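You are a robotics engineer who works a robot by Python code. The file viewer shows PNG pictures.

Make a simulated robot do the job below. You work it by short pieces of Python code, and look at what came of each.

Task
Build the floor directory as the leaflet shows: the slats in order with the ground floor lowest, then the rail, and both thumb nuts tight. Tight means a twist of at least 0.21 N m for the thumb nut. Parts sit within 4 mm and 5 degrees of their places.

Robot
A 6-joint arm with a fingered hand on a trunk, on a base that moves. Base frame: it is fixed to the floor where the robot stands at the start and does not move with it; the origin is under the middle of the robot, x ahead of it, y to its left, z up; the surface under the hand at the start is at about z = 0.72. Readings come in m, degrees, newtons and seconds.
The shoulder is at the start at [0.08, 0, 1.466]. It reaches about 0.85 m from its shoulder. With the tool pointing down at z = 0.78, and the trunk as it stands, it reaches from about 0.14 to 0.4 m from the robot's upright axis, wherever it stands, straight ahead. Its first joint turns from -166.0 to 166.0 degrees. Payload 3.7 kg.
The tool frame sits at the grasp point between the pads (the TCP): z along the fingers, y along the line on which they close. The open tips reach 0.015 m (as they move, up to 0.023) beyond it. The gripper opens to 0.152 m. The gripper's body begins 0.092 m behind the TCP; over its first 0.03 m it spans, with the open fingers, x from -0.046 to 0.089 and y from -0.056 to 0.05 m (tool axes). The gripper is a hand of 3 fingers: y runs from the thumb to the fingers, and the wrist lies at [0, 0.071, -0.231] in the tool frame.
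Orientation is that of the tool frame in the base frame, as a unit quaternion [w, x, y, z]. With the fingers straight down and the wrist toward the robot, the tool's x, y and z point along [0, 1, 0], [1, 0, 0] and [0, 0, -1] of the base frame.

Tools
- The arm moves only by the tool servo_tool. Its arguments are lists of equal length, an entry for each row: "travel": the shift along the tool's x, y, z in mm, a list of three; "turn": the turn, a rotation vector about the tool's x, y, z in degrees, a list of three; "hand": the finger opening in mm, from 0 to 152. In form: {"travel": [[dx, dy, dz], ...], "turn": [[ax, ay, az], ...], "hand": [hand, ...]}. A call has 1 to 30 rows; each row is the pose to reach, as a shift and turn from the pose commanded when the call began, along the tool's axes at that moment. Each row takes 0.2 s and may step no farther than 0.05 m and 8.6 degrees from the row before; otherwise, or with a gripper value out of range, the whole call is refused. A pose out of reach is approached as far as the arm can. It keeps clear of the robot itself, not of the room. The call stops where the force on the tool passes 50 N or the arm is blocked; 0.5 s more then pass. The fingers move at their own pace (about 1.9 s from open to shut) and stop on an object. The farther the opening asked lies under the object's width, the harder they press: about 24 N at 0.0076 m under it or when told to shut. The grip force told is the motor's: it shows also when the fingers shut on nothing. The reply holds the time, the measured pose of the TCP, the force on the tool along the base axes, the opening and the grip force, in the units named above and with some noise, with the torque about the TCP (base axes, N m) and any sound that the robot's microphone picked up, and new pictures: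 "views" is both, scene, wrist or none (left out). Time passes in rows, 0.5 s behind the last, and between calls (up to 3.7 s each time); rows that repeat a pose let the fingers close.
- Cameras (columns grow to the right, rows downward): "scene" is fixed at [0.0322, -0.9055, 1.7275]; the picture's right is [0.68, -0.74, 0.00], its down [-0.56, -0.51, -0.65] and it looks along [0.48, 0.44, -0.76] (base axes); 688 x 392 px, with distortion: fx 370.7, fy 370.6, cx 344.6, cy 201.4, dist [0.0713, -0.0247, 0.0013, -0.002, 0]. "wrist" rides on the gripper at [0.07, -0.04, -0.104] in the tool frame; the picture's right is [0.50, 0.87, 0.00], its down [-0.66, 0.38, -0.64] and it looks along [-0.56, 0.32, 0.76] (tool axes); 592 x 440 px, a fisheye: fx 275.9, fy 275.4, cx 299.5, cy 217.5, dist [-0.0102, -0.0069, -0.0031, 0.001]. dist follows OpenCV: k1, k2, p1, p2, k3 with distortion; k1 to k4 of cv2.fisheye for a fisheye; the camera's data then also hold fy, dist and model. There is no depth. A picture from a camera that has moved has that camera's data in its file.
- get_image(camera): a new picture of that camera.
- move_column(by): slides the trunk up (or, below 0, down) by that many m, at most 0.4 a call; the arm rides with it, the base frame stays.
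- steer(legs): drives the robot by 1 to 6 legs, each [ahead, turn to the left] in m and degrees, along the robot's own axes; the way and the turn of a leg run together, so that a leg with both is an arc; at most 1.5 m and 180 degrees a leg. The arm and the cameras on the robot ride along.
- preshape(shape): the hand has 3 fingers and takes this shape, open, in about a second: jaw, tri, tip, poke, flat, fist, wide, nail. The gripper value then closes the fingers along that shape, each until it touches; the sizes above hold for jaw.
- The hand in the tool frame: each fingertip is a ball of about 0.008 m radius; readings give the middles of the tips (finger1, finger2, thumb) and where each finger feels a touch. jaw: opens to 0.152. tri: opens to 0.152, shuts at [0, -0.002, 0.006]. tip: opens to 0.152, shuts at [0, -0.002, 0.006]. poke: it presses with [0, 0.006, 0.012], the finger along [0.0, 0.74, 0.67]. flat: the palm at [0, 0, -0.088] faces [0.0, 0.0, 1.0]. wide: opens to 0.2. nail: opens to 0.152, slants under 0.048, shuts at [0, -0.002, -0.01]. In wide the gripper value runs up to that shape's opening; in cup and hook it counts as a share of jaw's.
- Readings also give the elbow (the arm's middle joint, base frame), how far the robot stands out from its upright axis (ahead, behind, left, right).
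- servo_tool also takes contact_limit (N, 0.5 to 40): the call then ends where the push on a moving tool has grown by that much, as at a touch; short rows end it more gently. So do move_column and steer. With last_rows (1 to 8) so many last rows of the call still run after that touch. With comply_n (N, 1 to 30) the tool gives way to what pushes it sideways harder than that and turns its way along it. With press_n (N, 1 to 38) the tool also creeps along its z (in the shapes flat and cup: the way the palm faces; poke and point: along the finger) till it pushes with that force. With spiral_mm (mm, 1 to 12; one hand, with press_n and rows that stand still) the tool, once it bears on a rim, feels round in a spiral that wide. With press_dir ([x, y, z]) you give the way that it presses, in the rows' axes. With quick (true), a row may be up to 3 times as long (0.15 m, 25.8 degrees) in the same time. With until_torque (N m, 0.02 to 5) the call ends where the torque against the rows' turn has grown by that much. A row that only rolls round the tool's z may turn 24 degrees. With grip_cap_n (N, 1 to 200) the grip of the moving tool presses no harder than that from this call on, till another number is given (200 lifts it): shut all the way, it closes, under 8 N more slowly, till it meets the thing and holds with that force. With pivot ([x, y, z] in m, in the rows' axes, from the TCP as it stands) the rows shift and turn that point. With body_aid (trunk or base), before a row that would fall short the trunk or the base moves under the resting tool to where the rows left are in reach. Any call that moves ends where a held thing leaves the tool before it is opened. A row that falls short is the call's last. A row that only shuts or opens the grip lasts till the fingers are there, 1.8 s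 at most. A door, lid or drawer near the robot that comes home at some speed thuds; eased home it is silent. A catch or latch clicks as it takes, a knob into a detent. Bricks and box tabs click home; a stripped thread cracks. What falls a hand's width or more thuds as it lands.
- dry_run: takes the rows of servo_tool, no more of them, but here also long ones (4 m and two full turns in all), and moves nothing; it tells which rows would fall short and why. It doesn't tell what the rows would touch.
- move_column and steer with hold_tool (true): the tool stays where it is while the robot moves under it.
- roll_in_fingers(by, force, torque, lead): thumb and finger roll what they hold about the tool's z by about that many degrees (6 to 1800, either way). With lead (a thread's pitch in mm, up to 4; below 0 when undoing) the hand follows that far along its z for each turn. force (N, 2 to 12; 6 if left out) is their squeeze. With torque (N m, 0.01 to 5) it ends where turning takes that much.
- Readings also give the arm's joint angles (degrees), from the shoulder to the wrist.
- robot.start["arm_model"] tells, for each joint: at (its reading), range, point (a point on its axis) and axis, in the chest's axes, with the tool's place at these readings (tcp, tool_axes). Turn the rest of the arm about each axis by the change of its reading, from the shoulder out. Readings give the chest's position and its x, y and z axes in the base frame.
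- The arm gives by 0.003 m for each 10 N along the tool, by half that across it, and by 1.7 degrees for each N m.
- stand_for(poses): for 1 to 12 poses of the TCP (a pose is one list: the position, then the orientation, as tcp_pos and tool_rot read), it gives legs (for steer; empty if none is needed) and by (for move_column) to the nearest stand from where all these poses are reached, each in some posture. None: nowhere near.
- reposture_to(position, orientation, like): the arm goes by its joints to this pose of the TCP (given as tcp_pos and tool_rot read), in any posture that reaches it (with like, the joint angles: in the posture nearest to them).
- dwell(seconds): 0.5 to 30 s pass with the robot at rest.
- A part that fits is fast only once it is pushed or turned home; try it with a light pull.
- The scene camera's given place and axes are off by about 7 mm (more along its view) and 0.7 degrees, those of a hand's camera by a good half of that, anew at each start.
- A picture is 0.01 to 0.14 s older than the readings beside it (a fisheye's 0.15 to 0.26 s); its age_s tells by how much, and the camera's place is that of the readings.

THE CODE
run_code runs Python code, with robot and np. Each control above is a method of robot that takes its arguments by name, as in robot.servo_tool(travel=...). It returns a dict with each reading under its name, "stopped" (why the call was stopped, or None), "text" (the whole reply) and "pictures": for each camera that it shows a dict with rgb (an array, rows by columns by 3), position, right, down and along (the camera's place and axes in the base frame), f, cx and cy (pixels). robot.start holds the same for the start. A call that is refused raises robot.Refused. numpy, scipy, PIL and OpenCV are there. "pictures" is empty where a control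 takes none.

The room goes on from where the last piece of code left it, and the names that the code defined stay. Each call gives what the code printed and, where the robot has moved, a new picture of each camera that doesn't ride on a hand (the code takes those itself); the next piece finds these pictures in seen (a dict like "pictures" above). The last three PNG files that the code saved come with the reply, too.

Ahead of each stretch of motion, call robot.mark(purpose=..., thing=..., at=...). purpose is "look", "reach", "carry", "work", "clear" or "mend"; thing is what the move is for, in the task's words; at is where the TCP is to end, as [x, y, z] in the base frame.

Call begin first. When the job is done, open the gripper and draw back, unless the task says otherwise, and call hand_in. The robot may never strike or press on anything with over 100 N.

Request:
begin()

```text
The code runs in /workdir/runs/start0.
clock: 0.0
tcp_pos: [0.5058, 0.3241, 1.1194]
tool_rot: [-0.001, 0.707, 0.707, -0.001]
ft_force: [-0.3, -0.2, 0.0]
moment: [0.02, -0.03, 0.03]
gripper_width: 0.1521
finger_force: 0.0
shape: jaw
fingertips: [[0.0731, 0.0429, 0.0064], [-0.0722, 0.0416, 0.0058], [0.0005, -0.0843, 0.0067]]
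joint angles: [-33.2, 77.8, 0.0, 2.3, 22.6, -113.6, 36.0]
elbow: [0.3663, 0.1868, 1.4276]
trunk travel left (down, up): [-0.826, 0.014]
robot x, y, heading: [-0.001, -0.0025, 0.1]
stands out: [0.638, 0.268, 0.42, 0.304]
chest position: [-0.0012, -0.0012, 1.4648]
chest axes: [[1.0, 0.0, 0.0], [0.0, 1.0, -0.0001], [0.0, 0.0001, 1.0]]
at 0 s; pictures: scene
```

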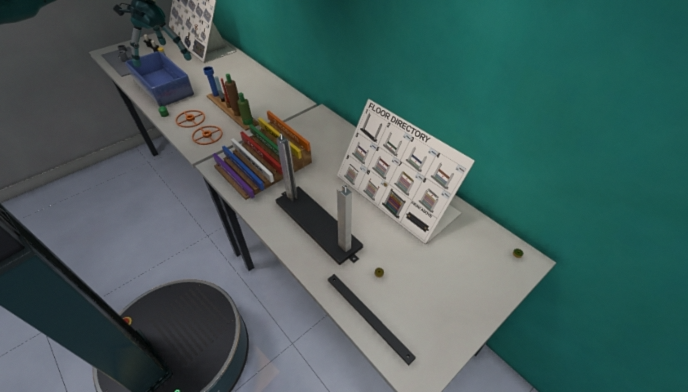

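```python
import json, os
from PIL import Image
for k,v in robot.start.items():
    if k not in('pictures','text'): print(k, v)
print(robot.start['pictures'].keys())
s=robot.get_image(camera='scene')
print(s.keys())
p=s['pictures']['scene']
print({k:v for k,v in p.items() if k!='rgb'})
Image.fromarray(p['rgb']).resize((688*3,392*3),Image.LANCZOS).save('scene3.png')
w=robot.get_image(camera='wrist')
p=w['pictures']['wrist']
print({k:v for k,v in p.items() if k!='rgb'})
Image.fromarray(p['rgb']).resize((592*2,440*2),Image.LANCZOS).save('w.png')
```

```text
stopped None
clock 0.0
tcp_pos [0.5058, 0.3241, 1.1194]
tool_rot [-0.001, 0.707, 0.707, -0.001]
ft_force [-0.3, -0.2, 0.0]
moment [0.02, -0.03, 0.03]
gripper_width 0.1521
finger_force 0.0
shape jaw
fingertips [[0.0731, 0.0429, 0.0064], [-0.0722, 0.0416, 0.0058], [0.0005, -0.0843, 0.0067]]
joint angles [-33.2, 77.8, 0.0, 2.3, 22.6, -113.6, 36.0]
elbow [0.3663, 0.1868, 1.4276]
trunk travel left (down, up) [-0.826, 0.014]
robot x, y, heading [-0.001, -0.0025, 0.1]
stands out [0.638, 0.268, 0.42, 0.304]
chest position [-0.0012, -0.0012, 1.4648]
chest axes [[1.0, 0.0, 0.0], [0.0, 1.0, -0.0001], [0.0, 0.0001, 1.0]]
arm_model {'at': [-33.15, 77.83, 0.0, 2.29, 22.55, -113.58, 36.0], 'range': [[-164.0, 164.0], [-66.0, 124.0], [0.0, 0.0], [2.0, 147.0], [-164.0, 164.0], [-115.0, 55.0], [-172.0, 172.0]], 'point': [[0.0799, -0.0002, 0.0983], [0.0799, -0.0002, 0.0001], [0.1637, 0.0546, -0.0215], [0.3654, 0.1863, -0.0376], [0.4295, 0.2281, -0.0865], [0.5763, 0.324, -0.117], [0.5312, 0.324, -0.1706]], 'axis': [[0.0, 0.0001, -1.0], [0.5469, -0.8372, -0.0001], [0.0, 0.0, 0.0], [0.5469, -0.8372, -0.0001], [0.8248, 0.5388, -0.1715], [0.45, -0.8091, -0.3779], [-0.6438, -0.0006, -0.7652]], 'slides': [False, False, False, False, False, False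, False], 'tcp': [0.5053, 0.3239, -0.3475], 'tool_axes': [[-0.0002, 1.0, -0.0006], [1.0, 0.0002, -0.0013], [-0.0013, -0.0006, -1.0]]}
dict_keys(['scene', 'wrist'])
dict_keys(['stopped', 'text', 'taken', 'pictures'])
{'position': array([ 0.0322, -0.9055,  1.7275]), 'right': array([ 0.6765, -0.7365,  0.    ]), 'down': array([-0.5585, -0.513 , -0.6518]), 'along': array([ 0.4801,  0.4409, -0.7584]), 'f': 370.7, 'cx': 344.6, 'cy': 201.4, 'fy': 370.6, 'dist': array([ 0.0713, -0.0247,  0.0013, -0.002 ,  0.    ]), 'model': 'radial', 'age_s': 0.074}
{'position': array([0.4664, 0.3927, 1.2215]), 'right': array([ 0.8657,  0.5005, -0.0023]), 'down': array([ 0.3844, -0.6618,  0.6436]), 'along': array([ 0.3206, -0.5581, -0.7654]), 'f': 275.9, 'cx': 299.5, 'cy': 217.5, 'fy': 275.4, 'dist': array([-0.0102, -0.0069, -0.0031,  0.001 ]), 'model': 'fisheye', 'age_s': 0.214}
at 0 s; pictures: w.png
```

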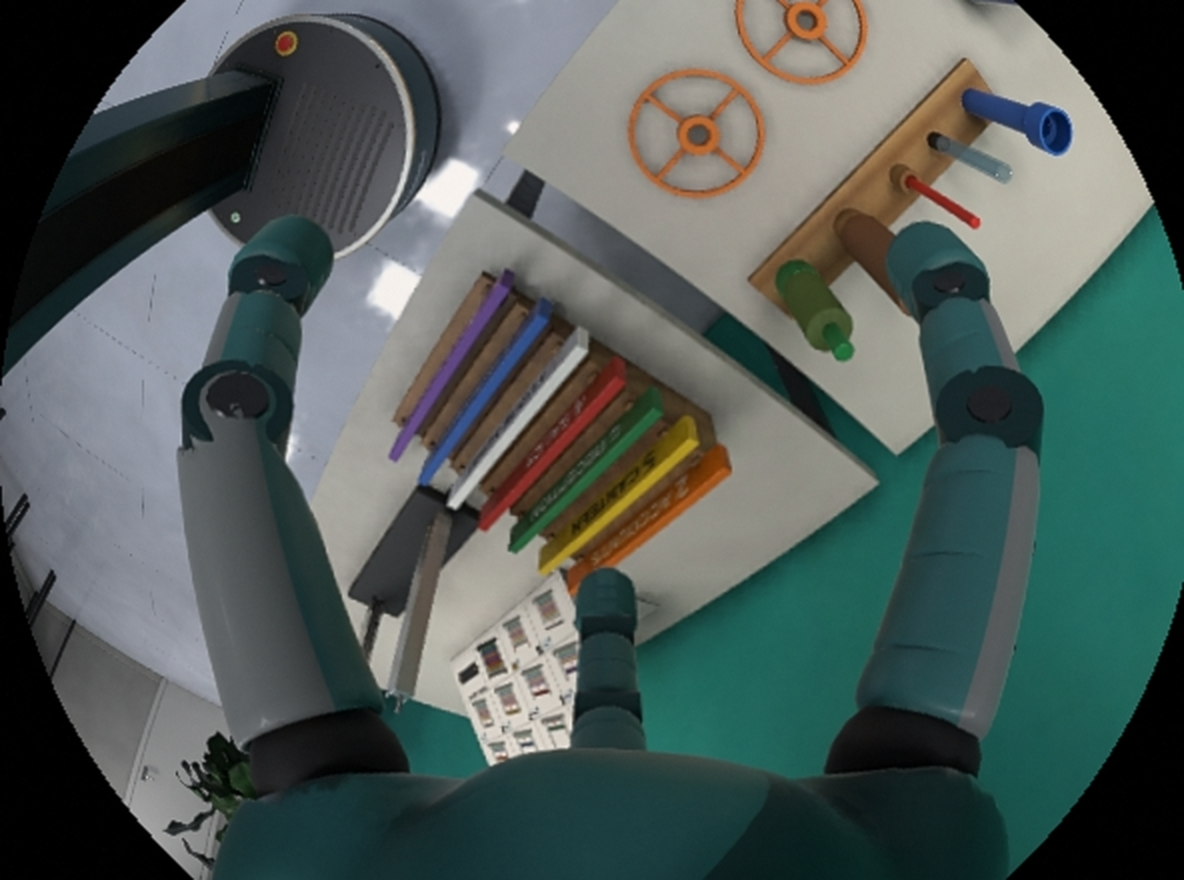

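View /workdir/runs/start0/scene3.png

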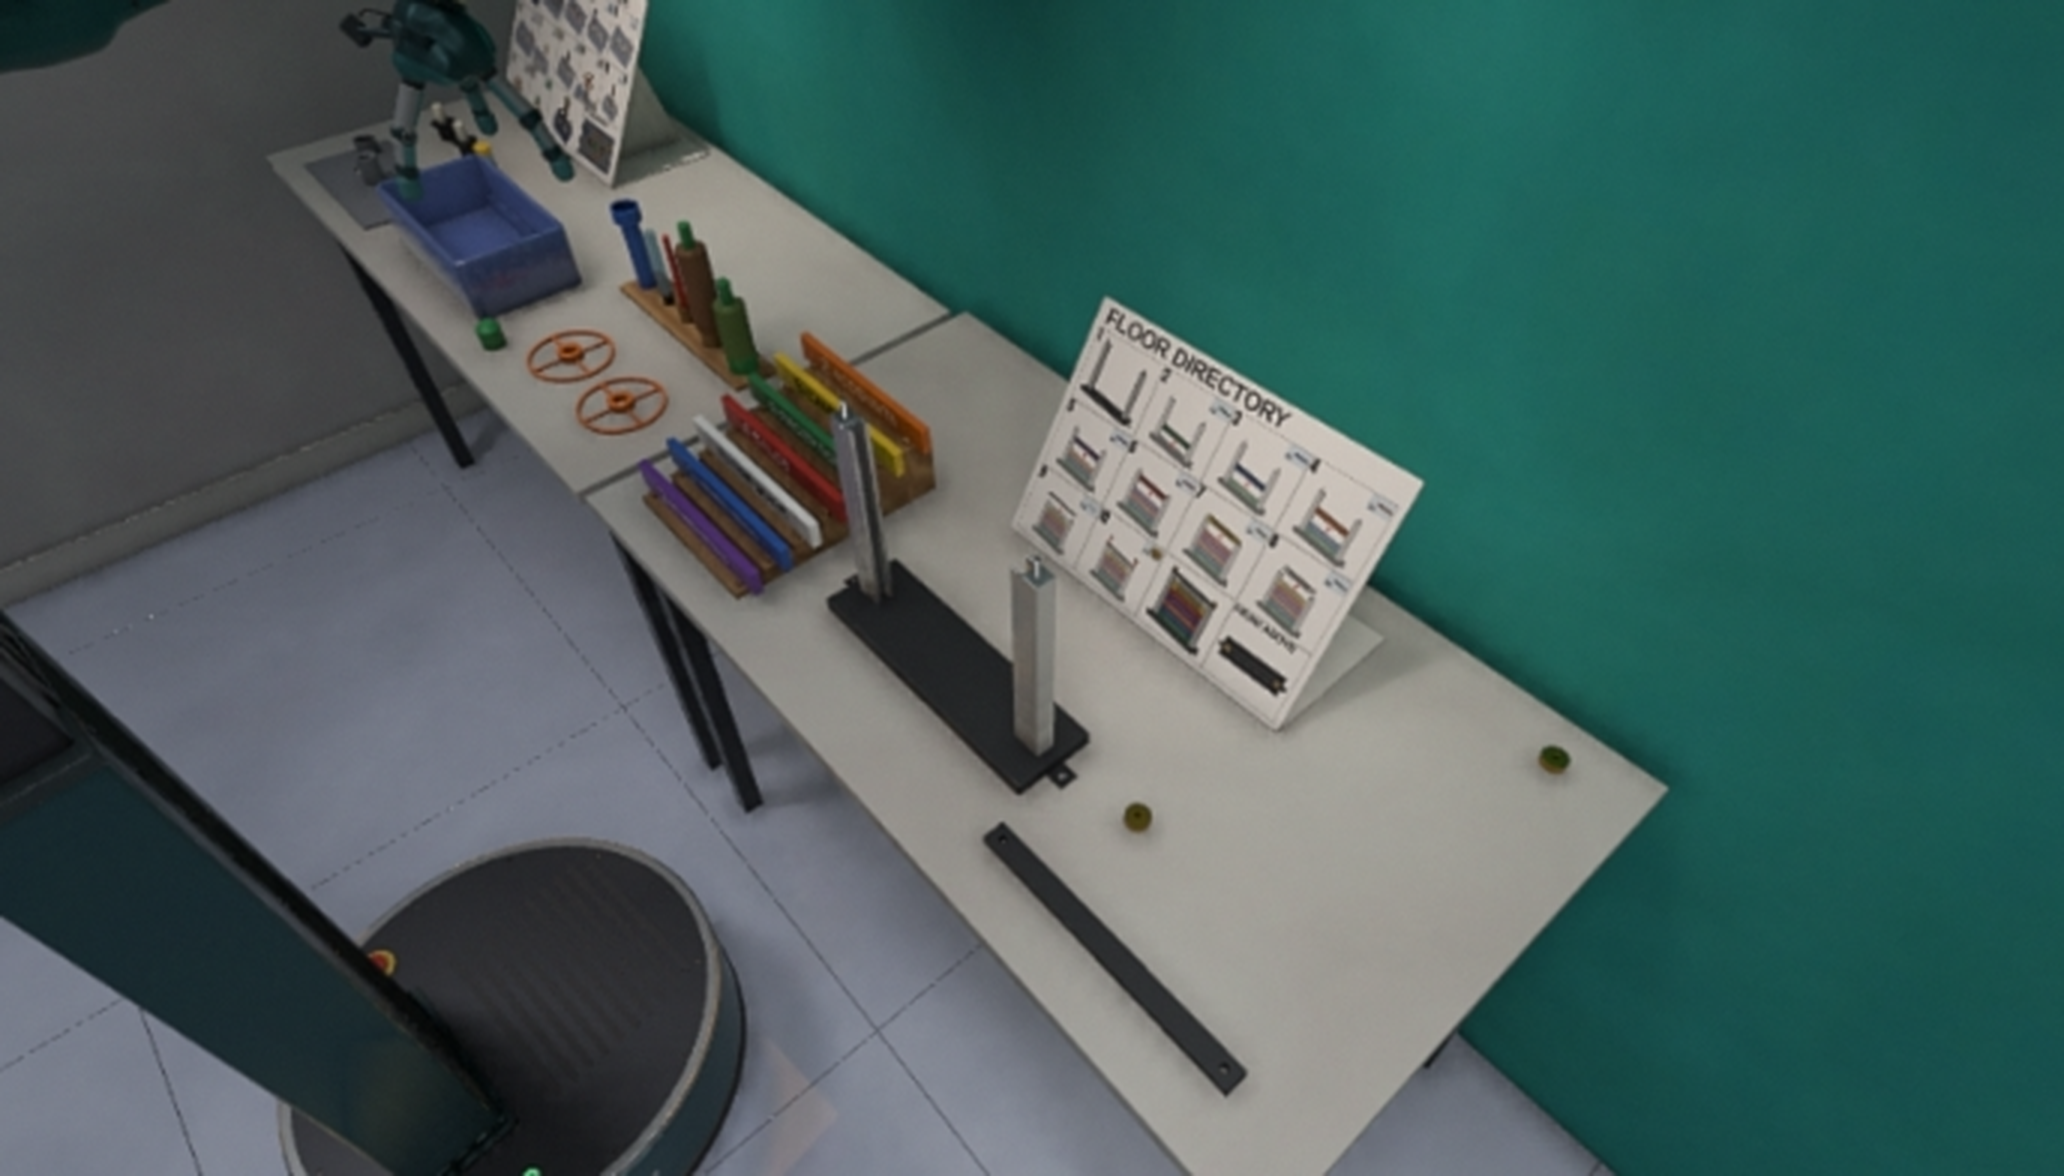

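```python
import cv2
from scipy.spatial.transform import Rotation as Rot
np.set_printoptions(precision=4,suppress=True,linewidth=150)
def grab(cam,n=1):
    ims=[];
    for i in range(n):
        p=robot.get_image(camera=cam)['pictures'][cam]; ims.append(p['rgb'].astype(np.float32))
    p=dict(p); p['rgb']=np.clip(np.mean(ims,0),0,255).astype(np.uint8); p['f32']=np.mean(ims,0)
    return p
def Kof(p): return np.array([[p['f'],0,p['cx']],[0,p['fy'],p['cy']],[0,0,1.]])
def Rof(p): return np.array([p['right'],p['down'],p['along']])
def ray(p,uv):
    uv=np.array(uv,float).reshape(-1,1,2)
    if p['model']=='fisheye':
        x=(uv[:,0,0]-p['cx'])/p['f']; y=(uv[:,0,1]-p['cy'])/p['fy']; td=np.hypot(x,y); th=td.copy(); k=p['dist']
        for _ in range(20): th=td/(1+k[0]*th**2+k[1]*th**4+k[2]*th**6+k[3]*th**8)
        s=np.sin(th)/np.maximum(td,1e-9); d=np.c_[x*s,y*s,np.cos(th)]
    else:
        n=cv2.undistortPoints(uv,Kof(p),np.array(p['dist'])).reshape(-1,2); d=np.c_[n,np.ones(len(n))]
    d=d@Rof(p); return d/np.linalg.norm(d,axis=1)[:,None]
def proj(p,P):
    P=np.array(P,float).reshape(-1,3); c=(P-p['position'])@Rof(p).T
    if p['model']=='fisheye':
        r=np.hypot(c[:,0],c[:,1]); th=np.arctan2(r,c[:,2]); k=p['dist']; td=th*(1+k[0]*th**2+k[1]*th**4+k[2]*th**6+k[3]*th**8)
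        return np.c_[p['cx']+p['f']*td*c[:,0]/np.maximum(r,1e-9),p['cy']+p['fy']*td*c[:,1]/np.maximum(r,1e-9)]
    return cv2.projectPoints(c,np.zeros(3),np.zeros(3),Kof(p),np.array(p['dist']))[0].reshape(-1,2)
def onz(p,uv,z):
    d=ray(p,uv); t=(z-p['position'][2])/d[:,2]; return p['position']+d*t[:,None]
def tri(obs):
    A=np.zeros((3,3));b=np.zeros(3)
    for p,uv in obs:
        d=ray(p,uv)[0]; M=np.eye(3)-np.outer(d,d); A+=M;b+=M@p['position']
    X=np.linalg.solve(A,b); return X,[ (proj(p,X)[0]-np.array(uv)).round(1) for p,uv in obs]
def crop(p,x0,y0,x1,y1,s,name,grid=10,pts=None,gam=1.0):
    im=p['rgb'][y0:y1,x0:x1]
    if gam!=1: im=(255*(im/255.)**gam).astype(np.uint8)
    im=cv2.resize(im,None,fx=s,fy=s,interpolation=cv2.INTER_CUBIC).copy()
    if grid:
        for x in range((x0//grid+1)*grid,x1,grid):
            X=int((x-x0+.5)*s); cv2.line(im,(X,0),(X,8),(255,255,0),1); cv2.putText(im,str(x),(X-12,20),0,0.35,(255,255,0),1)
        for y in range((y0//grid+1)*grid,y1,grid):
            Y=int((y-y0+.5)*s); cv2.line(im,(0,Y),(8,Y),(255,255,0),1); cv2.putText(im,str(y),(10,Y+4),0,0.35,(255,255,0),1)
    if pts is not None:
        for u,v in pts: cv2.circle(im,(int((u-x0+.5)*s),int((v-y0+.5)*s)),2,(255,0,255),-1)
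    Image.fromarray(im).save(name)
S0=grab('scene',12); W0=grab('wrist',8)
crop(S0,330,90,480,250,7,'a.png')
crop(S0,200,100,380,270,7,'b.png')
crop(W0,180,120,380,380,5,'c.png')
```

```text
at 0 s; pictures: a.png, b.png, c.png
```

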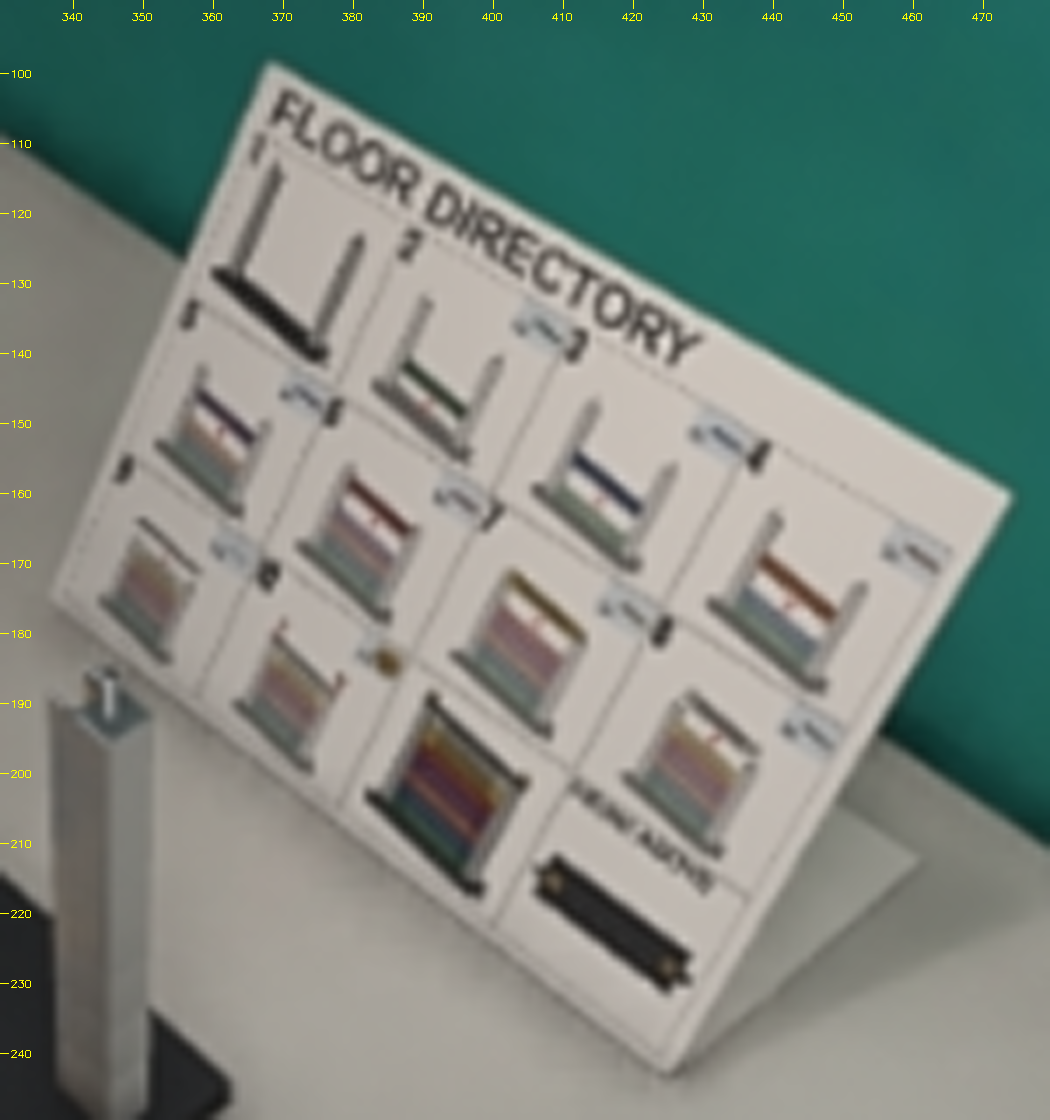

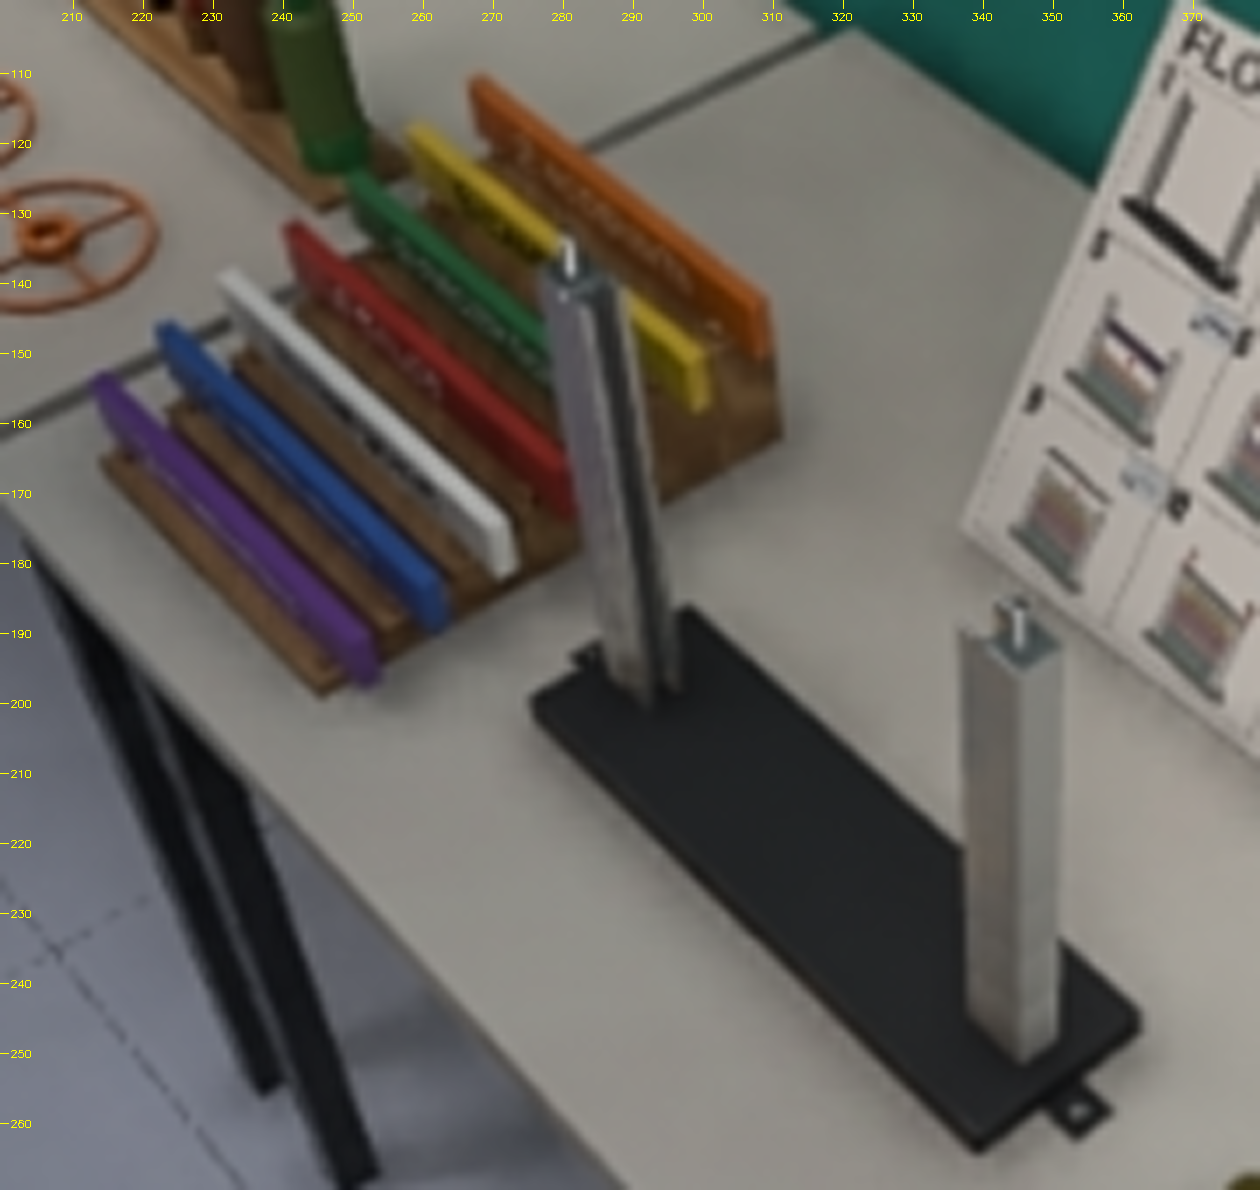

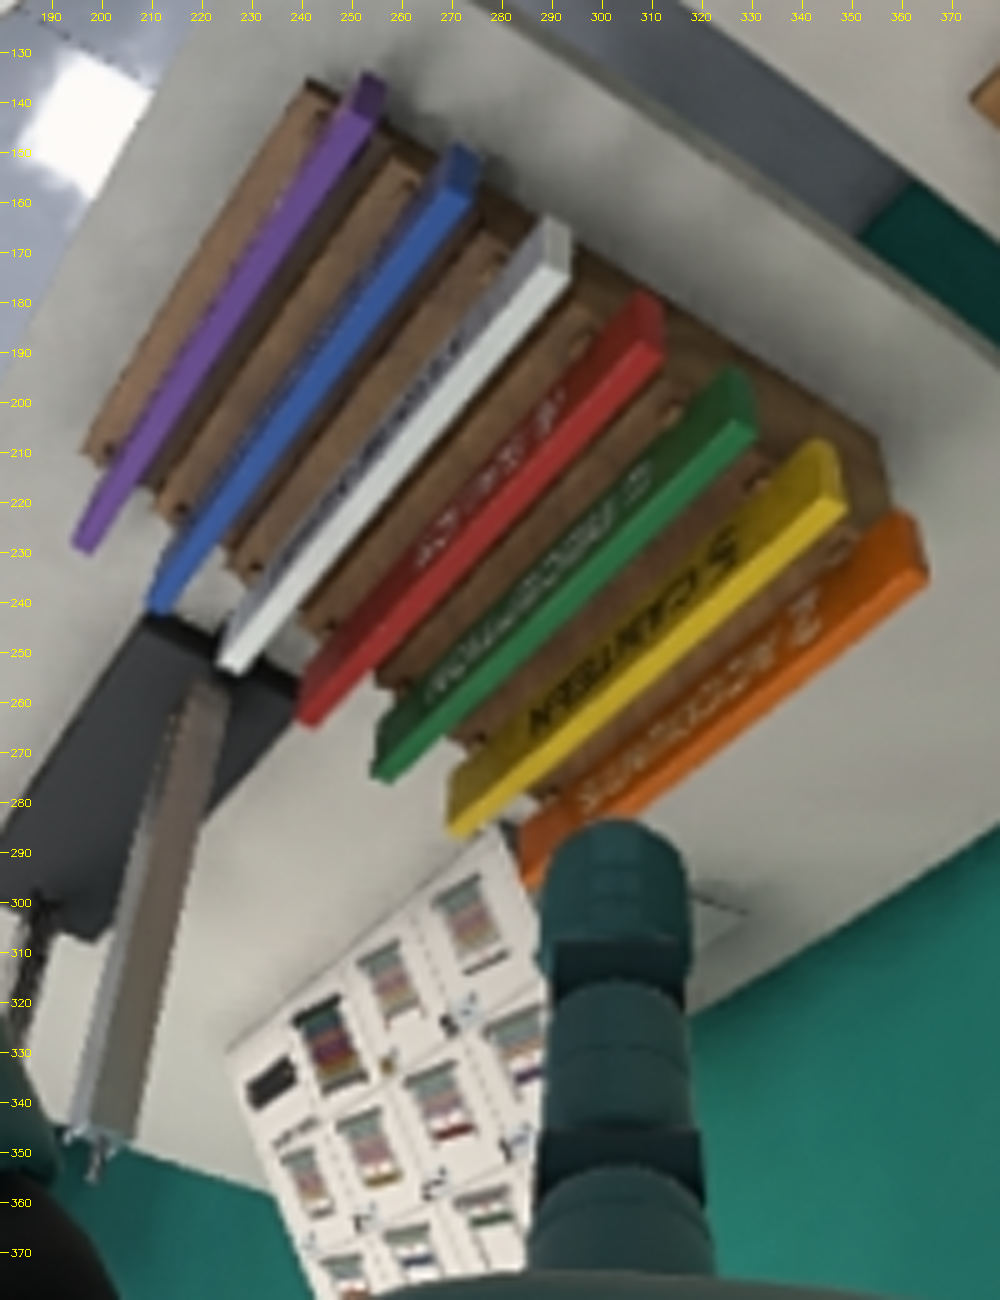

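```python
def b(x,y): return (200+x/7-.5,100+y/7-.5)
def c(x,y): return (180+x/5-.5,120+y/5-.5)
pairs={'purple+':(b(101,377),c(365,112)),'purple-':(b(362,632),c(82,548)),
'blue+':(b(166,327),c(455,194)),'blue-':(b(428,577),c(158,608)),
'white+':(b(229,274),c(558,266)),'white-':(b(497,524),c(231,668)),
'red+':(b(293,226),c(649,348)),
'green+':(b(355,177),c(743,426)),
'yel+':(b(418,128),c(835,503)),'yel-':(b(693,350),c(458,833)),
'or+':(b(479,80),c(917,573)),
'studL':(b(569,240),c(94,1175)),
}
for k,(a,d) in pairs.items(): print(k,*tri([(S0,a),(W0,d)]))
def s3(x,y): return (x/3-.5,y/3-.5)
for k,uv,z in [('nut1',s3(1138,815),.73),('nut2',s3(1554,757),.73),('railh1',s3(1002,839),.726),('railh2',s3(1224,1070),.726),
 ('tabcorner',s3(1668,789),.72),('tabfl',s3(583,495),.72),('tabbl',s3(965,313),.72),('tabfr',s3(1190,1175),.72),
 ('baseFL',b(531,697),.732),('baseBL',b(689,604),.732),('baseBR',b(1141,1015),.732),('baseFR',b(977,1137),.732),
 ('leafL',s3(1012,527),.72),('leafR',s3(1277,728),.72)]:
    print(k,onz(S0,uv,z))
crop(S0,260,120,390,290,7,'a.png',gam=0.7)
crop(S0,315,255,435,375,8,'b.png',gam=0.7)
crop(S0,495,235,545,275,16,'c.png',gam=0.7)
```

```text
purple+ [0.4875 0.1771 0.7706] [array([ 1.7, -0.9]), array([-2.8, -2.5])]
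purple- [ 0.4595 -0.0795  0.777 ] [array([ 1.1, -0.7]), array([-1.4, -1.3])]
blue+ [0.5285 0.1703 0.785 ] [array([ 1.6, -1. ]), array([-2.9, -2.7])]
blue- [ 0.5013 -0.0837  0.7888] [array([ 1.4, -1. ]), array([-1.9, -1.8])]
white+ [0.5717 0.1687 0.7972] [array([ 1.5, -1.1]), array([-2.9, -2.7])]
white- [ 0.5426 -0.0899  0.8006] [array([ 1.4, -1.2]), array([-2. , -1.9])]
red+ [0.6128 0.1623 0.8105] [array([ 1.4, -1.3]), array([-2.9, -2.8])]
green+ [0.6547 0.1578 0.8234] [array([ 1.3, -1.4]), array([-2.9, -2.9])]
yel+ [0.6976 0.1531 0.8361] [array([ 1.2, -1.5]), array([-2.9, -2.9])]
yel- [ 0.6692 -0.0998  0.8394] [array([ 0.8, -1. ]), array([-1.4, -1.5])]
or+ [0.7389 0.1483 0.8485] [array([ 0.9, -1.5]), array([-2.5, -2.6])]
studL [ 0.5492 -0.1778  1.0242] [array([ 0.9, -1.1]), array([-1.4, -1.5])]
nut1 [[ 0.5279 -0.592   0.73  ]]
nut2 [[ 0.8777 -0.8667  0.73  ]]
railh1 [[ 0.4165 -0.5074  0.726 ]]
railh2 [[ 0.3869 -0.802   0.726 ]]
tabcorner [[ 0.9282 -0.9677  0.72  ]]
tabfl [[0.4149 0.2366 0.72  ]]
tabbl [[1.0337 0.1605 0.72  ]]
tabfr [[ 0.3033 -0.8293  0.72  ]]
baseFL [[ 0.5043 -0.1384  0.732 ]]
baseBL [[ 0.6023 -0.1496  0.732 ]]
baseBR [[ 0.5668 -0.4928  0.732 ]]
baseFR [[ 0.4687 -0.4815  0.732 ]]
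leafL [[ 0.7472 -0.2087  0.72  ]]
leafR [[ 0.7188 -0.6322  0.72  ]]
at 0 s; pictures: a.png, b.png, c.png
```

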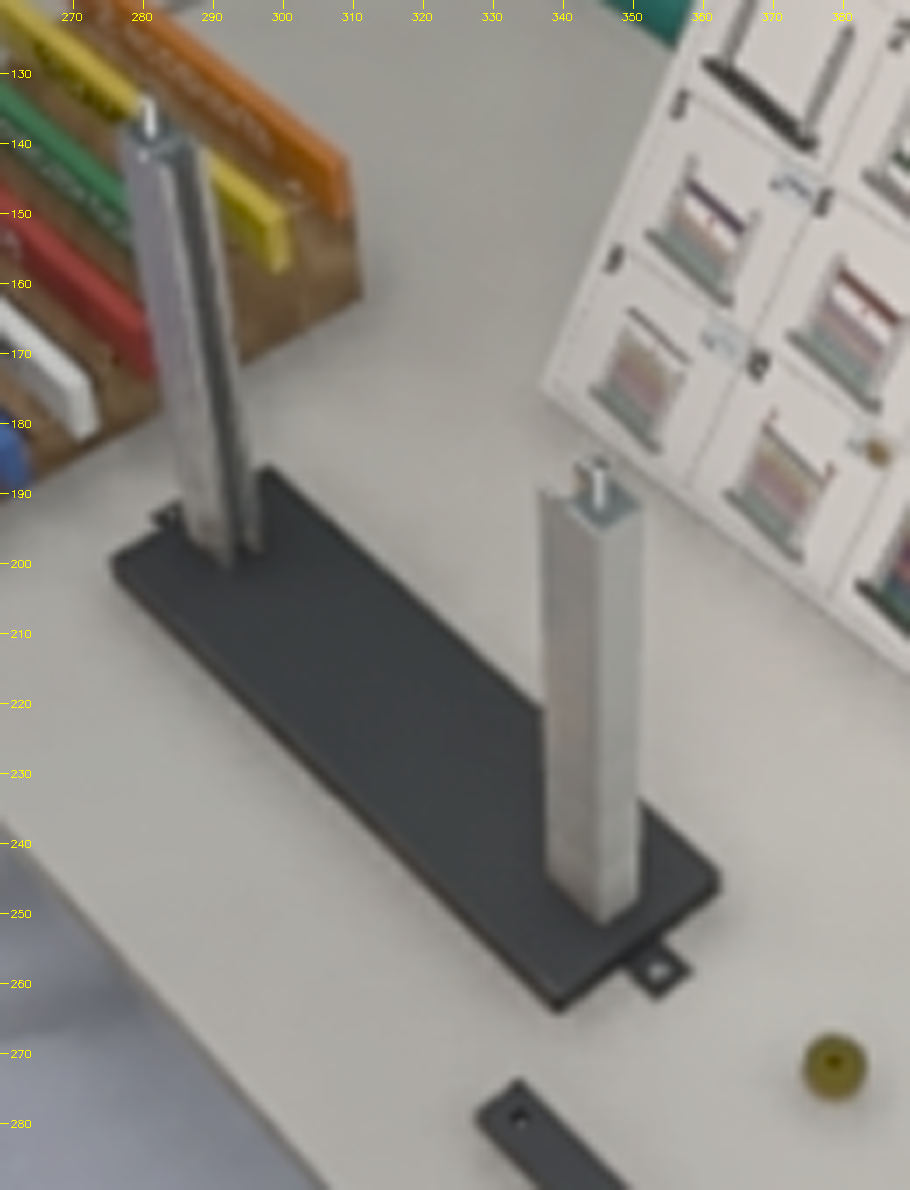

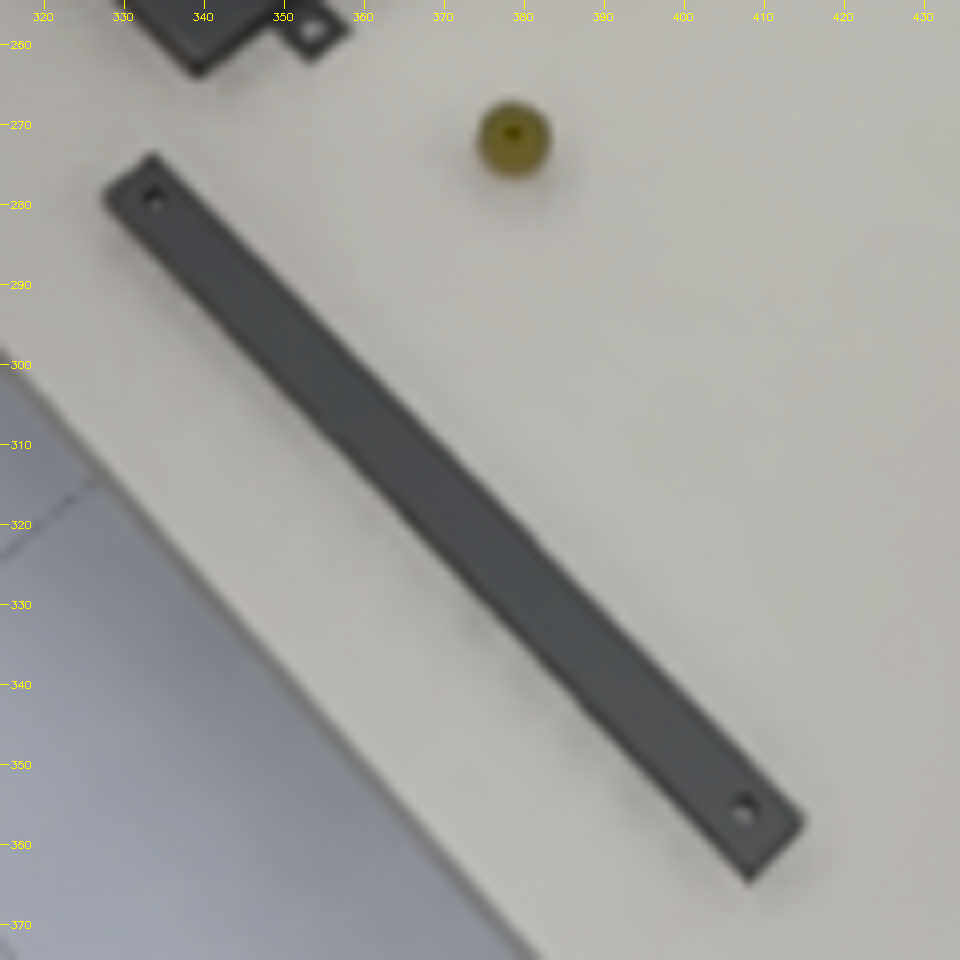

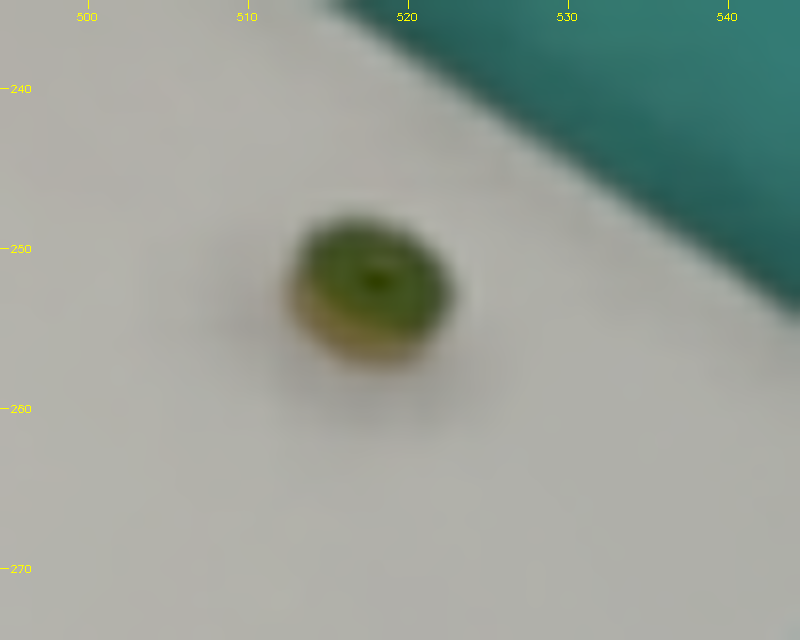

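```python
AM=robot.start['arm_model']
q0=np.array(AM['at']); rng=np.array(AM['range']); PT=np.array(AM['point']); AX=np.array(AM['axis'])
J=[0,1,3,4,5,6]
def orth(R):
    u,s,vt=np.linalg.svd(R); return u@vt
R0=orth(np.array(AM['tool_axes']).T); P0=np.array(AM['tcp'])
def fk(q,full=False):
    R=np.eye(3); t=np.zeros(3); pts=[]; axs=[]
    for i in range(7):
        pts.append(R@PT[i]+t); axs.append(R@AX[i])
        if i==2: continue
        r=Rot.from_rotvec(AX[i]/np.linalg.norm(AX[i])*np.radians(q[i]-q0[i])).as_matrix()
        t=R@(PT[i]-r@PT[i])+t; R=R@r
    if full: return R@P0+t,R@R0,np.array(pts),np.array(axs)
    return R@P0+t,R@R0
def ik(p,R,q,it=60):
    q=np.array(q,float)
    for _ in range(it):
        pp,RR,pts,axs=fk(q,True)
        e=np.r_[p-pp,0.3*Rot.from_matrix(R@RR.T).as_rotvec()]
        if np.linalg.norm(e)<1e-5: break
        Jm=np.array([np.r_[np.cross(axs[i],pp-pts[i]),0.3*axs[i]] for i in J]).T
        dq=Jm.T@np.linalg.solve(Jm@Jm.T+1e-5*np.eye(6),e)
        dq=np.degrees(dq); m=np.abs(dq).max()
        if m>10: dq*=10/m
        q[J]+=dq; q=np.clip(q,rng[:,0],rng[:,1])
    return q,np.linalg.norm(e)
def Rdown(yaw,tilt=0):
    # yaw: heading of tool y in the base frame (deg)
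    y=np.array([np.cos(np.radians(yaw)),np.sin(np.radians(yaw)),0]); z=np.array([0,0,-1.]); x=np.cross(y,z)
    return np.c_[x,y,z]@Rot.from_euler('x',tilt,degrees=True).as_matrix()
print(Rdown(0))
for zc in (1.30,1.22,1.15):
  for end in (-186,174):
    print('chest',zc,'end',end)
    q=q0.copy()
    for s in np.linspace(0,1,13):
        p=np.array([0.5058,0.3241,1.1194])*(1-s)+s*np.array([0.64,0.03,0.98])
        ch=np.array([0,0,1.465*(1-s)+s*zc])
        q,e=ik(p-ch,Rdown(end*s),q)
        if round(s*12)%3==0: print(round(s,2),q.round(0),round(e,4))
```

```text
[[ 0.  1.  0.]
 [ 1.  0.  0.]
 [ 0.  0. -1.]]
chest 1.3 end -186
0.0 [ -33.   78.    0.    2.   23. -113.   36.] 0.0007
0.25 [ -19.   79.    0.   22.  136. -111. -168.] 0.7091
0.5 [ -14.   57.    0.   60.   38. -100. -172.] 0.3733
0.75 [  -7.   44.    0.   84.   21.  -93. -172.] 0.1844
1.0 [  -4.   44.    0.   84.   -7.  -88. -172.] 0.0
chest 1.3 end 174
0.0 [ -33.   78.    0.    2.   23. -113.   36.] 0.0007
0.25 [ -30.   81.    0.    2.   -9. -115.  -14.] 0.0537
0.5 [ -33.   82.    0.   15. -139. -112.  169.] 0.7344
0.75 [-17.  56.   0.  61. -36. -97. 172.] 0.3439
1.0 [ -4.  45.   0.  83.  -7. -88. 172.] 0.0892
chest 1.22 end -186
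0.0 [ -33.   78.    0.    2.   23. -113.   36.] 0.0007
0.25 [ -19.   80.    0.   22.  136. -111. -168.] 0.6981
0.5 [ -14.   58.    0.   65.   39. -105. -172.] 0.3488
0.75 [  -7.   49.    0.   87.   21. -101. -172.] 0.1675
1.0 [  -4.   52.    0.   86.   -7.  -99. -172.] 0.0057
chest 1.22 end 174
0.0 [ -33.   78.    0.    2.   23. -113.   36.] 0.0007
0.25 [ -31.  106.    0.   16. -163.  -45.  171.] 1.1395
0.5 [ -34.   82.    0.   16. -139. -112.  169.] 0.7089
0.75 [ -17.   60.    0.   67.  -37. -105.  172.] 0.3126
1.0 [ -4.  53.   0.  85.  -7. -98. 172.] 0.0823
chest 1.15 end -186
0.0 [ -33.   78.    0.    2.   23. -113.   36.] 0.0007
0.25 [ -19.   81.    0.   22.  138. -111. -168.] 0.6927
0.5 [ -14.   60.    0.   68.   40. -109. -172.] 0.3297
0.75 [  -7.   55.    0.   88.   22. -107. -172.] 0.1543
1.0 [  -4.   61.    0.   85.   -7. -106. -172.] 0.0107
chest 1.15 end 174
0.0 [ -33.   78.    0.    2.   23. -113.   36.] 0.0007
0.25 [ -31.  107.    0.    9. -164.  -53.  172.] 1.0963
0.5 [ -34.   87.    0.    9. -140. -115.  172.] 0.6802
0.75 [ -17.   64.    0.   70.  -39. -110.  172.] 0.2897
1.0 [  -4.   61.    0.   84.   -7. -106.  172.] 0.0774
at 0 s; pictures: none, as the robot has not moved
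```

```python
SH=PT[1].copy(); 
WR=R0.T@(PT[5]-P0); FA=R0.T@AX[6]; print(WR,FA)
def ik_all(p,R):
    # analytic seeds + numeric polish, no limits
    w=p+R@WR-SH; az=np.arctan2(w[1],w[0]); L1=np.linalg.norm(PT[3]-PT[1]); L2=np.linalg.norm(PT[5]-PT[3])
    d=np.linalg.norm(w); c_=(d*d-L1*L1-L2*L2)/(2*L1*L2)
    if abs(c_)>1: return []
    el=np.arccos(c_); e0=np.arctan2(w[2],np.hypot(w[0],w[1])); up=e0-np.arctan2(L2*np.sin(el),L1+L2*np.cos(el))
    up0=np.arcsin((PT[3]-PT[1])[2]/L1); f0=np.arcsin((PT[5]-PT[3])[2]/L2)
    q=q0.copy(); q[0]=-np.degrees(az); q[1]=q0[1]+np.degrees(up-up0); q[3]=q0[3]+np.degrees(el-(f0-up0))
    _,Rq,pts,axs=fk(q,True)
    a5,a6,a7=axs[4],axs[5],axs[6]; t7=R@FA
    out=[]
    ang=np.degrees(np.arccos(np.clip(a5@t7/np.linalg.norm(a5)/np.linalg.norm(t7),-1,1)))
    for sg in(-1,1):
        qq=q.copy(); qq[5]=sg*ang
        _,_,_,ax=fk(qq,True)
        def sang(u,v,a):
            a=a/np.linalg.norm(a);u=u-a*(a@u);v=v-a*(a@v); return np.degrees(np.arctan2(a@np.cross(u,v),u@v))
        qq[4]=(qq[4]+sang(ax[6],t7,a5)+180)%360-180
        _,Rq,_,ax=fk(qq,True)
        qq[6]=(qq[6]+sang(Rq[:,0],R[:,0],ax[6])+180)%360-180
        out.append(qq)
    return out
print(ik_all(P0,R0))
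def marg(q): return min(np.min((q-rng[:,0])[J]),np.min((rng[:,1]-q)[J]))
def Rg(yaw,beta=0): return Rdown(yaw)@Rot.from_euler('y',beta,degrees=True).as_matrix()
poses={'purple':[.472,.047,.76],'green':[.64,.03,.81],'orange':[.724,.02,.835],'or_up':[.70,0.0,.93],'mid':[.58,-.1,1.06],'top':[.535,-.322,1.06],'bot':[.535,-.322,.755]}
def show(base,zc,yaw,beta):
    ch=np.array([base[0],base[1],zc]); Rb=Rot.from_euler('z',base[2],degrees=True).as_matrix()
    for k,p in poses.items():
        s=ik_all(Rb.T@(np.array(p)-ch),Rb.T@Rg(yaw,beta))
        print(k,[ (q.round(0),round(marg(q))) for q in s[:1]], s and (Rb@fk(s[0],True)[2][3]+ch).round(2))
for beta in(0,15,-15):
    print(beta); show((0,0,0),1.24,174,beta)
show((.14,-.38,0),1.3,174,0)
```

```text
[-0.0001  0.0707 -0.2306] [-0.     -0.6428  0.766 ]
[array([ -33.1486,   68.102 ,    0.    ,   24.6666,   25.4569, -125.1505,   41.8934]), array([ -33.1486,   68.102 ,    0.    ,   24.6666, -154.5375,  125.1505, -138.1059])]
0
purple [(array([ -10.,    7.,    0.,  109.,  -10.,  -78., -166.]), 6)] [0.16 0.01 0.91]
green [(array([  -4.,   37.,    0.,   72.,   -7.,  -70., -170.]), 2)] [0.31 0.02 0.99]
orange [(array([  -3.,   60.,    0.,   31.,   -7.,  -51., -169.]), 3)] [0.39 0.01 1.1 ]
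or_up [(array([  -1.,   55.,    0.,   62.,   -4.,  -77., -174.]), -2)] [0.38 0.   1.07]
mid [(array([  12.,   54.,    0.,  101.,    4., -115.,  177.]), -5)] [ 0.37 -0.06  1.07]
top [(array([  39.,   60.,    0.,   83.,   22., -107.,  160.]), 8)] [ 0.32 -0.2   1.1 ]
bot [(array([ 39.,  37.,   0.,  60.,  23., -64., 143.]), 29)] [ 0.26 -0.15  0.99]
15
purple [(array([ -19.,   10.,    0.,  104.,  -27.,  -81., -164.]), 8)] [0.17 0.03 0.91]
green [(array([ -11.,   39.,    0.,   66.,  -24.,  -70., -167.]), 5)] [0.32 0.05 1.  ]
orange [] []
or_up [(array([  -7.,   57.,    0.,   56.,  -20.,  -76., -174.]), -2)] [0.38 0.04 1.08]
mid [(array([   4.,   53.,    0.,  102.,  -14., -113.,  166.]), 2)] [ 0.37 -0.02  1.06]
top [(array([  33.,   56.,    0.,   93.,    7., -107.,  152.]), 8)] [ 0.33 -0.16  1.08]
bot [(array([ 33.,  30.,   0.,  70.,   8., -59., 146.]), 26)] [ 0.25 -0.11  0.96]
-15
purple [(array([   1.,    5.,    0.,  110.,    8.,  -74., -169.]), 3)] [ 0.14 -0.    0.9 ]
green [(array([   3.,   35.,    0.,   74.,   10.,  -68., -171.]), 1)] [ 0.3  -0.01  0.98]
orange [(array([   3.,   57.,    0.,   35.,   12.,  -51., -176.]), -4)] [ 0.39 -0.02  1.08]
or_up [(array([   5.,   54.,    0.,   63.,   11.,  -76., -173.]), -1)] [ 0.37 -0.03  1.07]
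mid [(array([  20.,   54.,    0.,   98.,   22., -113., -172.]), 0)] [ 0.36 -0.1   1.07]
top [(array([  45.,   64.,    0.,   71.,   35., -105.,  165.]), 7)] [ 0.31 -0.23  1.12]
bot [(array([ 45.,  47.,   0.,  38.,  38., -64., 136.]), 36)] [ 0.27 -0.19  1.03]
purple [(array([ -67.,   32.,    0.,   58.,  -39.,  -79., -103.]), 36)] [ 0.3  -0.19  1.03]
green [(array([ -50.,   53.,    0.,   26.,  -38.,  -60., -110.]), 24)] [ 0.41 -0.15  1.12]
orange [] []
or_up [(array([ -43.,   56.,    0.,   47.,  -30.,  -76., -130.]), 39)] [ 0.44 -0.17  1.14]
mid [(array([ -45.,   43.,    0.,  110.,  -35., -120., -156.]), -5)] [ 0.4  -0.2   1.07]
top [(array([ -15.,   32.,    0.,  146.,  -20., -139., -179.]), -24)] [ 0.42 -0.33  1.03]
bot [(array([ -15.,   -7.,    0.,  111.,  -15.,  -66., -158.]), 14)] [ 0.21 -0.38  0.96]
at 0 s; pictures: none, as the robot has not moved
```

```python
def evalstand(sx,sy,zc,beta,poses,yaw=174):
    ch=np.array([sx-0.08,sy,zc]); qs=[]
    for k,p in poses.items():
        s=ik_all(np.array(p)-ch,Rg(yaw,beta))
        if not s: return -99,None
        qs.append(s[0])
    qs=np.array(qs)
    q7=qs[:,6]; 
    m7=max((172-(q7%360)).min(), ((q7%360)-188).min())
    m=min(m7,(qs[:,5]+115).min(),(qs[:,3]-25).min(),(147-qs[:,3]).min(),(np.abs(qs[:,5])-15).min())
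    return m,qs
poses={'purple':[.472,.047,.76],'pur_up':[.472,.047,.86],'orange':[.724,.02,.835],'or_up':[.70,0.0,.93],'mid':[.56,-.1,1.06],'top':[.535,-.322,1.06],'bot':[.535,-.322,.755]}
res=[]
for beta in (0,):
  for sx in np.arange(0.02,0.33,0.03):
    for sy in np.arange(-0.5,0.31,0.03):
        for zc in (1.2,1.25,1.3,1.35,1.4):
            m,qs=evalstand(sx,sy,zc,beta,poses); res.append((m,sx,sy,zc,beta))
res.sort(reverse=True)
for r in res[:15]: print(np.round(r,2))
```

```text
[-2.72  0.32  0.1   1.4   0.  ]
[-4.21  0.23  0.1   1.35  0.  ]
[-5.25  0.17  0.1   1.3   0.  ]
[-6.19  0.11  0.1   1.25  0.  ]
[-6.56  0.32  0.07  1.4   0.  ]
[-6.83  0.08  0.1   1.2   0.  ]
[-7.    0.2   0.13  1.3   0.  ]
[-7.24  0.29  0.07  1.4   0.  ]
[-7.27  0.14  0.1   1.25  0.  ]
[-7.54  0.11  0.1   1.2   0.  ]
[-7.56  0.26  0.1   1.35  0.  ]
[-7.83  0.26  0.07  1.4   0.  ]
[-8.95  0.29  0.13  1.35  0.  ]
[-9.11  0.2   0.1   1.3   0.  ]
[-9.14  0.23  0.07  1.35  0.  ]
at 0 s; pictures: none, as the robot has not moved
```

```python
def ik_fast(p,R):
    w=p+R@WR-SH; az=np.arctan2(w[1],w[0]); d=np.linalg.norm(w); c_=(d*d-L1*L1-L2*L2)/(2*L1*L2)
    if abs(c_)>1: return None
    el=np.arccos(c_); e0=np.arctan2(w[2],np.hypot(w[0],w[1])); up=e0-np.arctan2(L2*np.sin(el),L1+L2*np.cos(el))
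    q1=-np.degrees(az); q2=q0[1]+np.degrees(up-UP0); q4=q0[3]+np.degrees(el-(F0-UP0))
    fi=FI0+np.radians(q2-q0[1]+q4-q0[3])
    a5=np.array([np.cos(az)*np.cos(fi),np.sin(az)*np.cos(fi),np.sin(fi)]); n=np.array([np.sin(az),-np.cos(az),0])
    t7=R@FA; q6=-np.degrees(np.arccos(np.clip(a5@t7,-1,1)))
    a6=np.cross(t7,a5); a6/=np.linalg.norm(a6)
    q5=np.degrees(np.arctan2(a5@np.cross(n,a6),n@a6))
    x=-R[:,0]; q7=np.degrees(np.arctan2(t7@np.cross(a6,x),a6@x))
    return np.array([q1,q2,0,q4,q5,q6,q7])
L1=np.linalg.norm(PT[3]-PT[1]); L2=np.linalg.norm(PT[5]-PT[3]); UP0=np.arcsin((PT[3]-PT[1])[2]/L1); F0=np.arcsin((PT[5]-PT[3])[2]/L2); FI0=np.arcsin(AX[4][2])
p=np.array([.535,-.322,1.06-1.24]); print(ik_fast(p,Rg(174,15)),ik_all(p,Rg(174,15))[0])
def mq(q,br):
    if q is None: return -99
    q7=q[6]%360
    m7=(172-q7) if br>0 else (q7-188)
    if br==0: m7=172-abs(q[6])
    return min(m7,q[5]+115,(q[3]-25)/2,147-q[3],abs(q[5])-15,q[1]+66)
ZS=np.arange(1.12,1.481,0.04)
res=[]
for beta in (-30,-20,-10,0,10,20,30):
  R=Rg(174,beta)
  for br in(1,-1):
    best=[]
    for sx in np.arange(0.02,0.33,0.03):
      for sy in np.arange(-0.5,0.31,0.03):
        M=np.array([[mq(ik_fast(np.array(p)-[sx-.08,sy,zc],R),br) for zc in ZS] for p in poses.values()])
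        best.append((M.max(1).min(),M.min(0).max(),sx,sy,*ZS[M.argmax(1)]))
    best.sort(reverse=True); print(beta,br,np.round(best[0],2)); best.sort(key=lambda r:-r[1]); print('   fixed',np.round(best[0][:4],2))
```

```text
[  33.1098   55.6891    0.       93.214     6.9924 -106.9478  152.0094] [  33.1098   55.6891    0.       93.214     6.981  -106.942   152.0024]
-30 1 [  9.86 -38.01   0.29   0.1    1.36   1.48   1.4    1.48   1.48   1.44   1.12]
   fixed [ -6.34 -15.64   0.32  -0.05]
-30 -1 [ 14.61 -26.95   0.23  -0.47   1.16   1.24   1.12   1.12   1.48   1.48   1.2 ]
   fixed [ 9.81 -7.59  0.23 -0.41]
-20 1 [ 12.27 -25.2    0.26   0.13   1.36   1.48   1.4    1.48   1.48   1.4    1.12]
   fixed [-2.02 -9.12  0.32  0.01]
-20 -1 [ 12.82 -34.39   0.23  -0.44   1.2    1.28   1.12   1.16   1.48   1.48   1.24]
   fixed [ 4.88 -7.92  0.26 -0.38]
-10 1 [ 14.71 -19.5    0.26   0.16   1.36   1.48   1.44   1.48   1.48   1.4    1.12]
   fixed [ 1.34 -6.18  0.26  0.07]
-10 -1 [ 11.24 -37.88   0.23  -0.41   1.24   1.32   1.12   1.16   1.48   1.48   1.4 ]
   fixed [-2.51 -9.23  0.32 -0.35]
0 1 [ 17.11 -19.56   0.29   0.19   1.4    1.48   1.44   1.48   1.48   1.4    1.12]
   fixed [ 1.65 -2.72  0.32  0.1 ]
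0 -1 [  8.   -34.99   0.26  -0.38   1.28   1.36   1.12   1.24   1.48   1.48   1.4 ]
   fixed [-8.43 -9.18  0.26 -0.29]
10 1 [ 17.48 -15.53   0.32   0.22   1.36   1.48   1.48   1.48   1.48   1.4    1.12]
   fixed [ 3.23 -1.3   0.32  0.13]
10 -1 [  7.31 -56.35   0.29  -0.38   1.24   1.36   1.12   1.24   1.48   1.48   1.4 ]
   fixed [ -5.52 -13.64   0.32  -0.29]
20 1 [ 17.66 -10.65   0.32   0.25   1.36   1.44   1.2    1.32   1.48   1.4    1.12]
   fixed [10.29  0.54  0.23  0.19]
20 -1 [  5.43 -75.15   0.29  -0.35   1.24   1.36   1.12   1.24   1.48   1.48   1.4 ]
   fixed [-17.13 -25.54   0.32  -0.23]
30 1 [23.5  -2.94  0.32  0.28  1.32  1.4   1.16  1.28  1.48  1.32  1.12]
   fixed [12.5   4.14  0.26  0.22]
30 -1 [  1.01 -92.8    0.29  -0.32   1.24   1.36   1.12   1.24   1.48   1.48   1.36]
   fixed [-11.53 -35.29   0.32  -0.23]
at 0 s; pictures: none, as the robot has not moved
```

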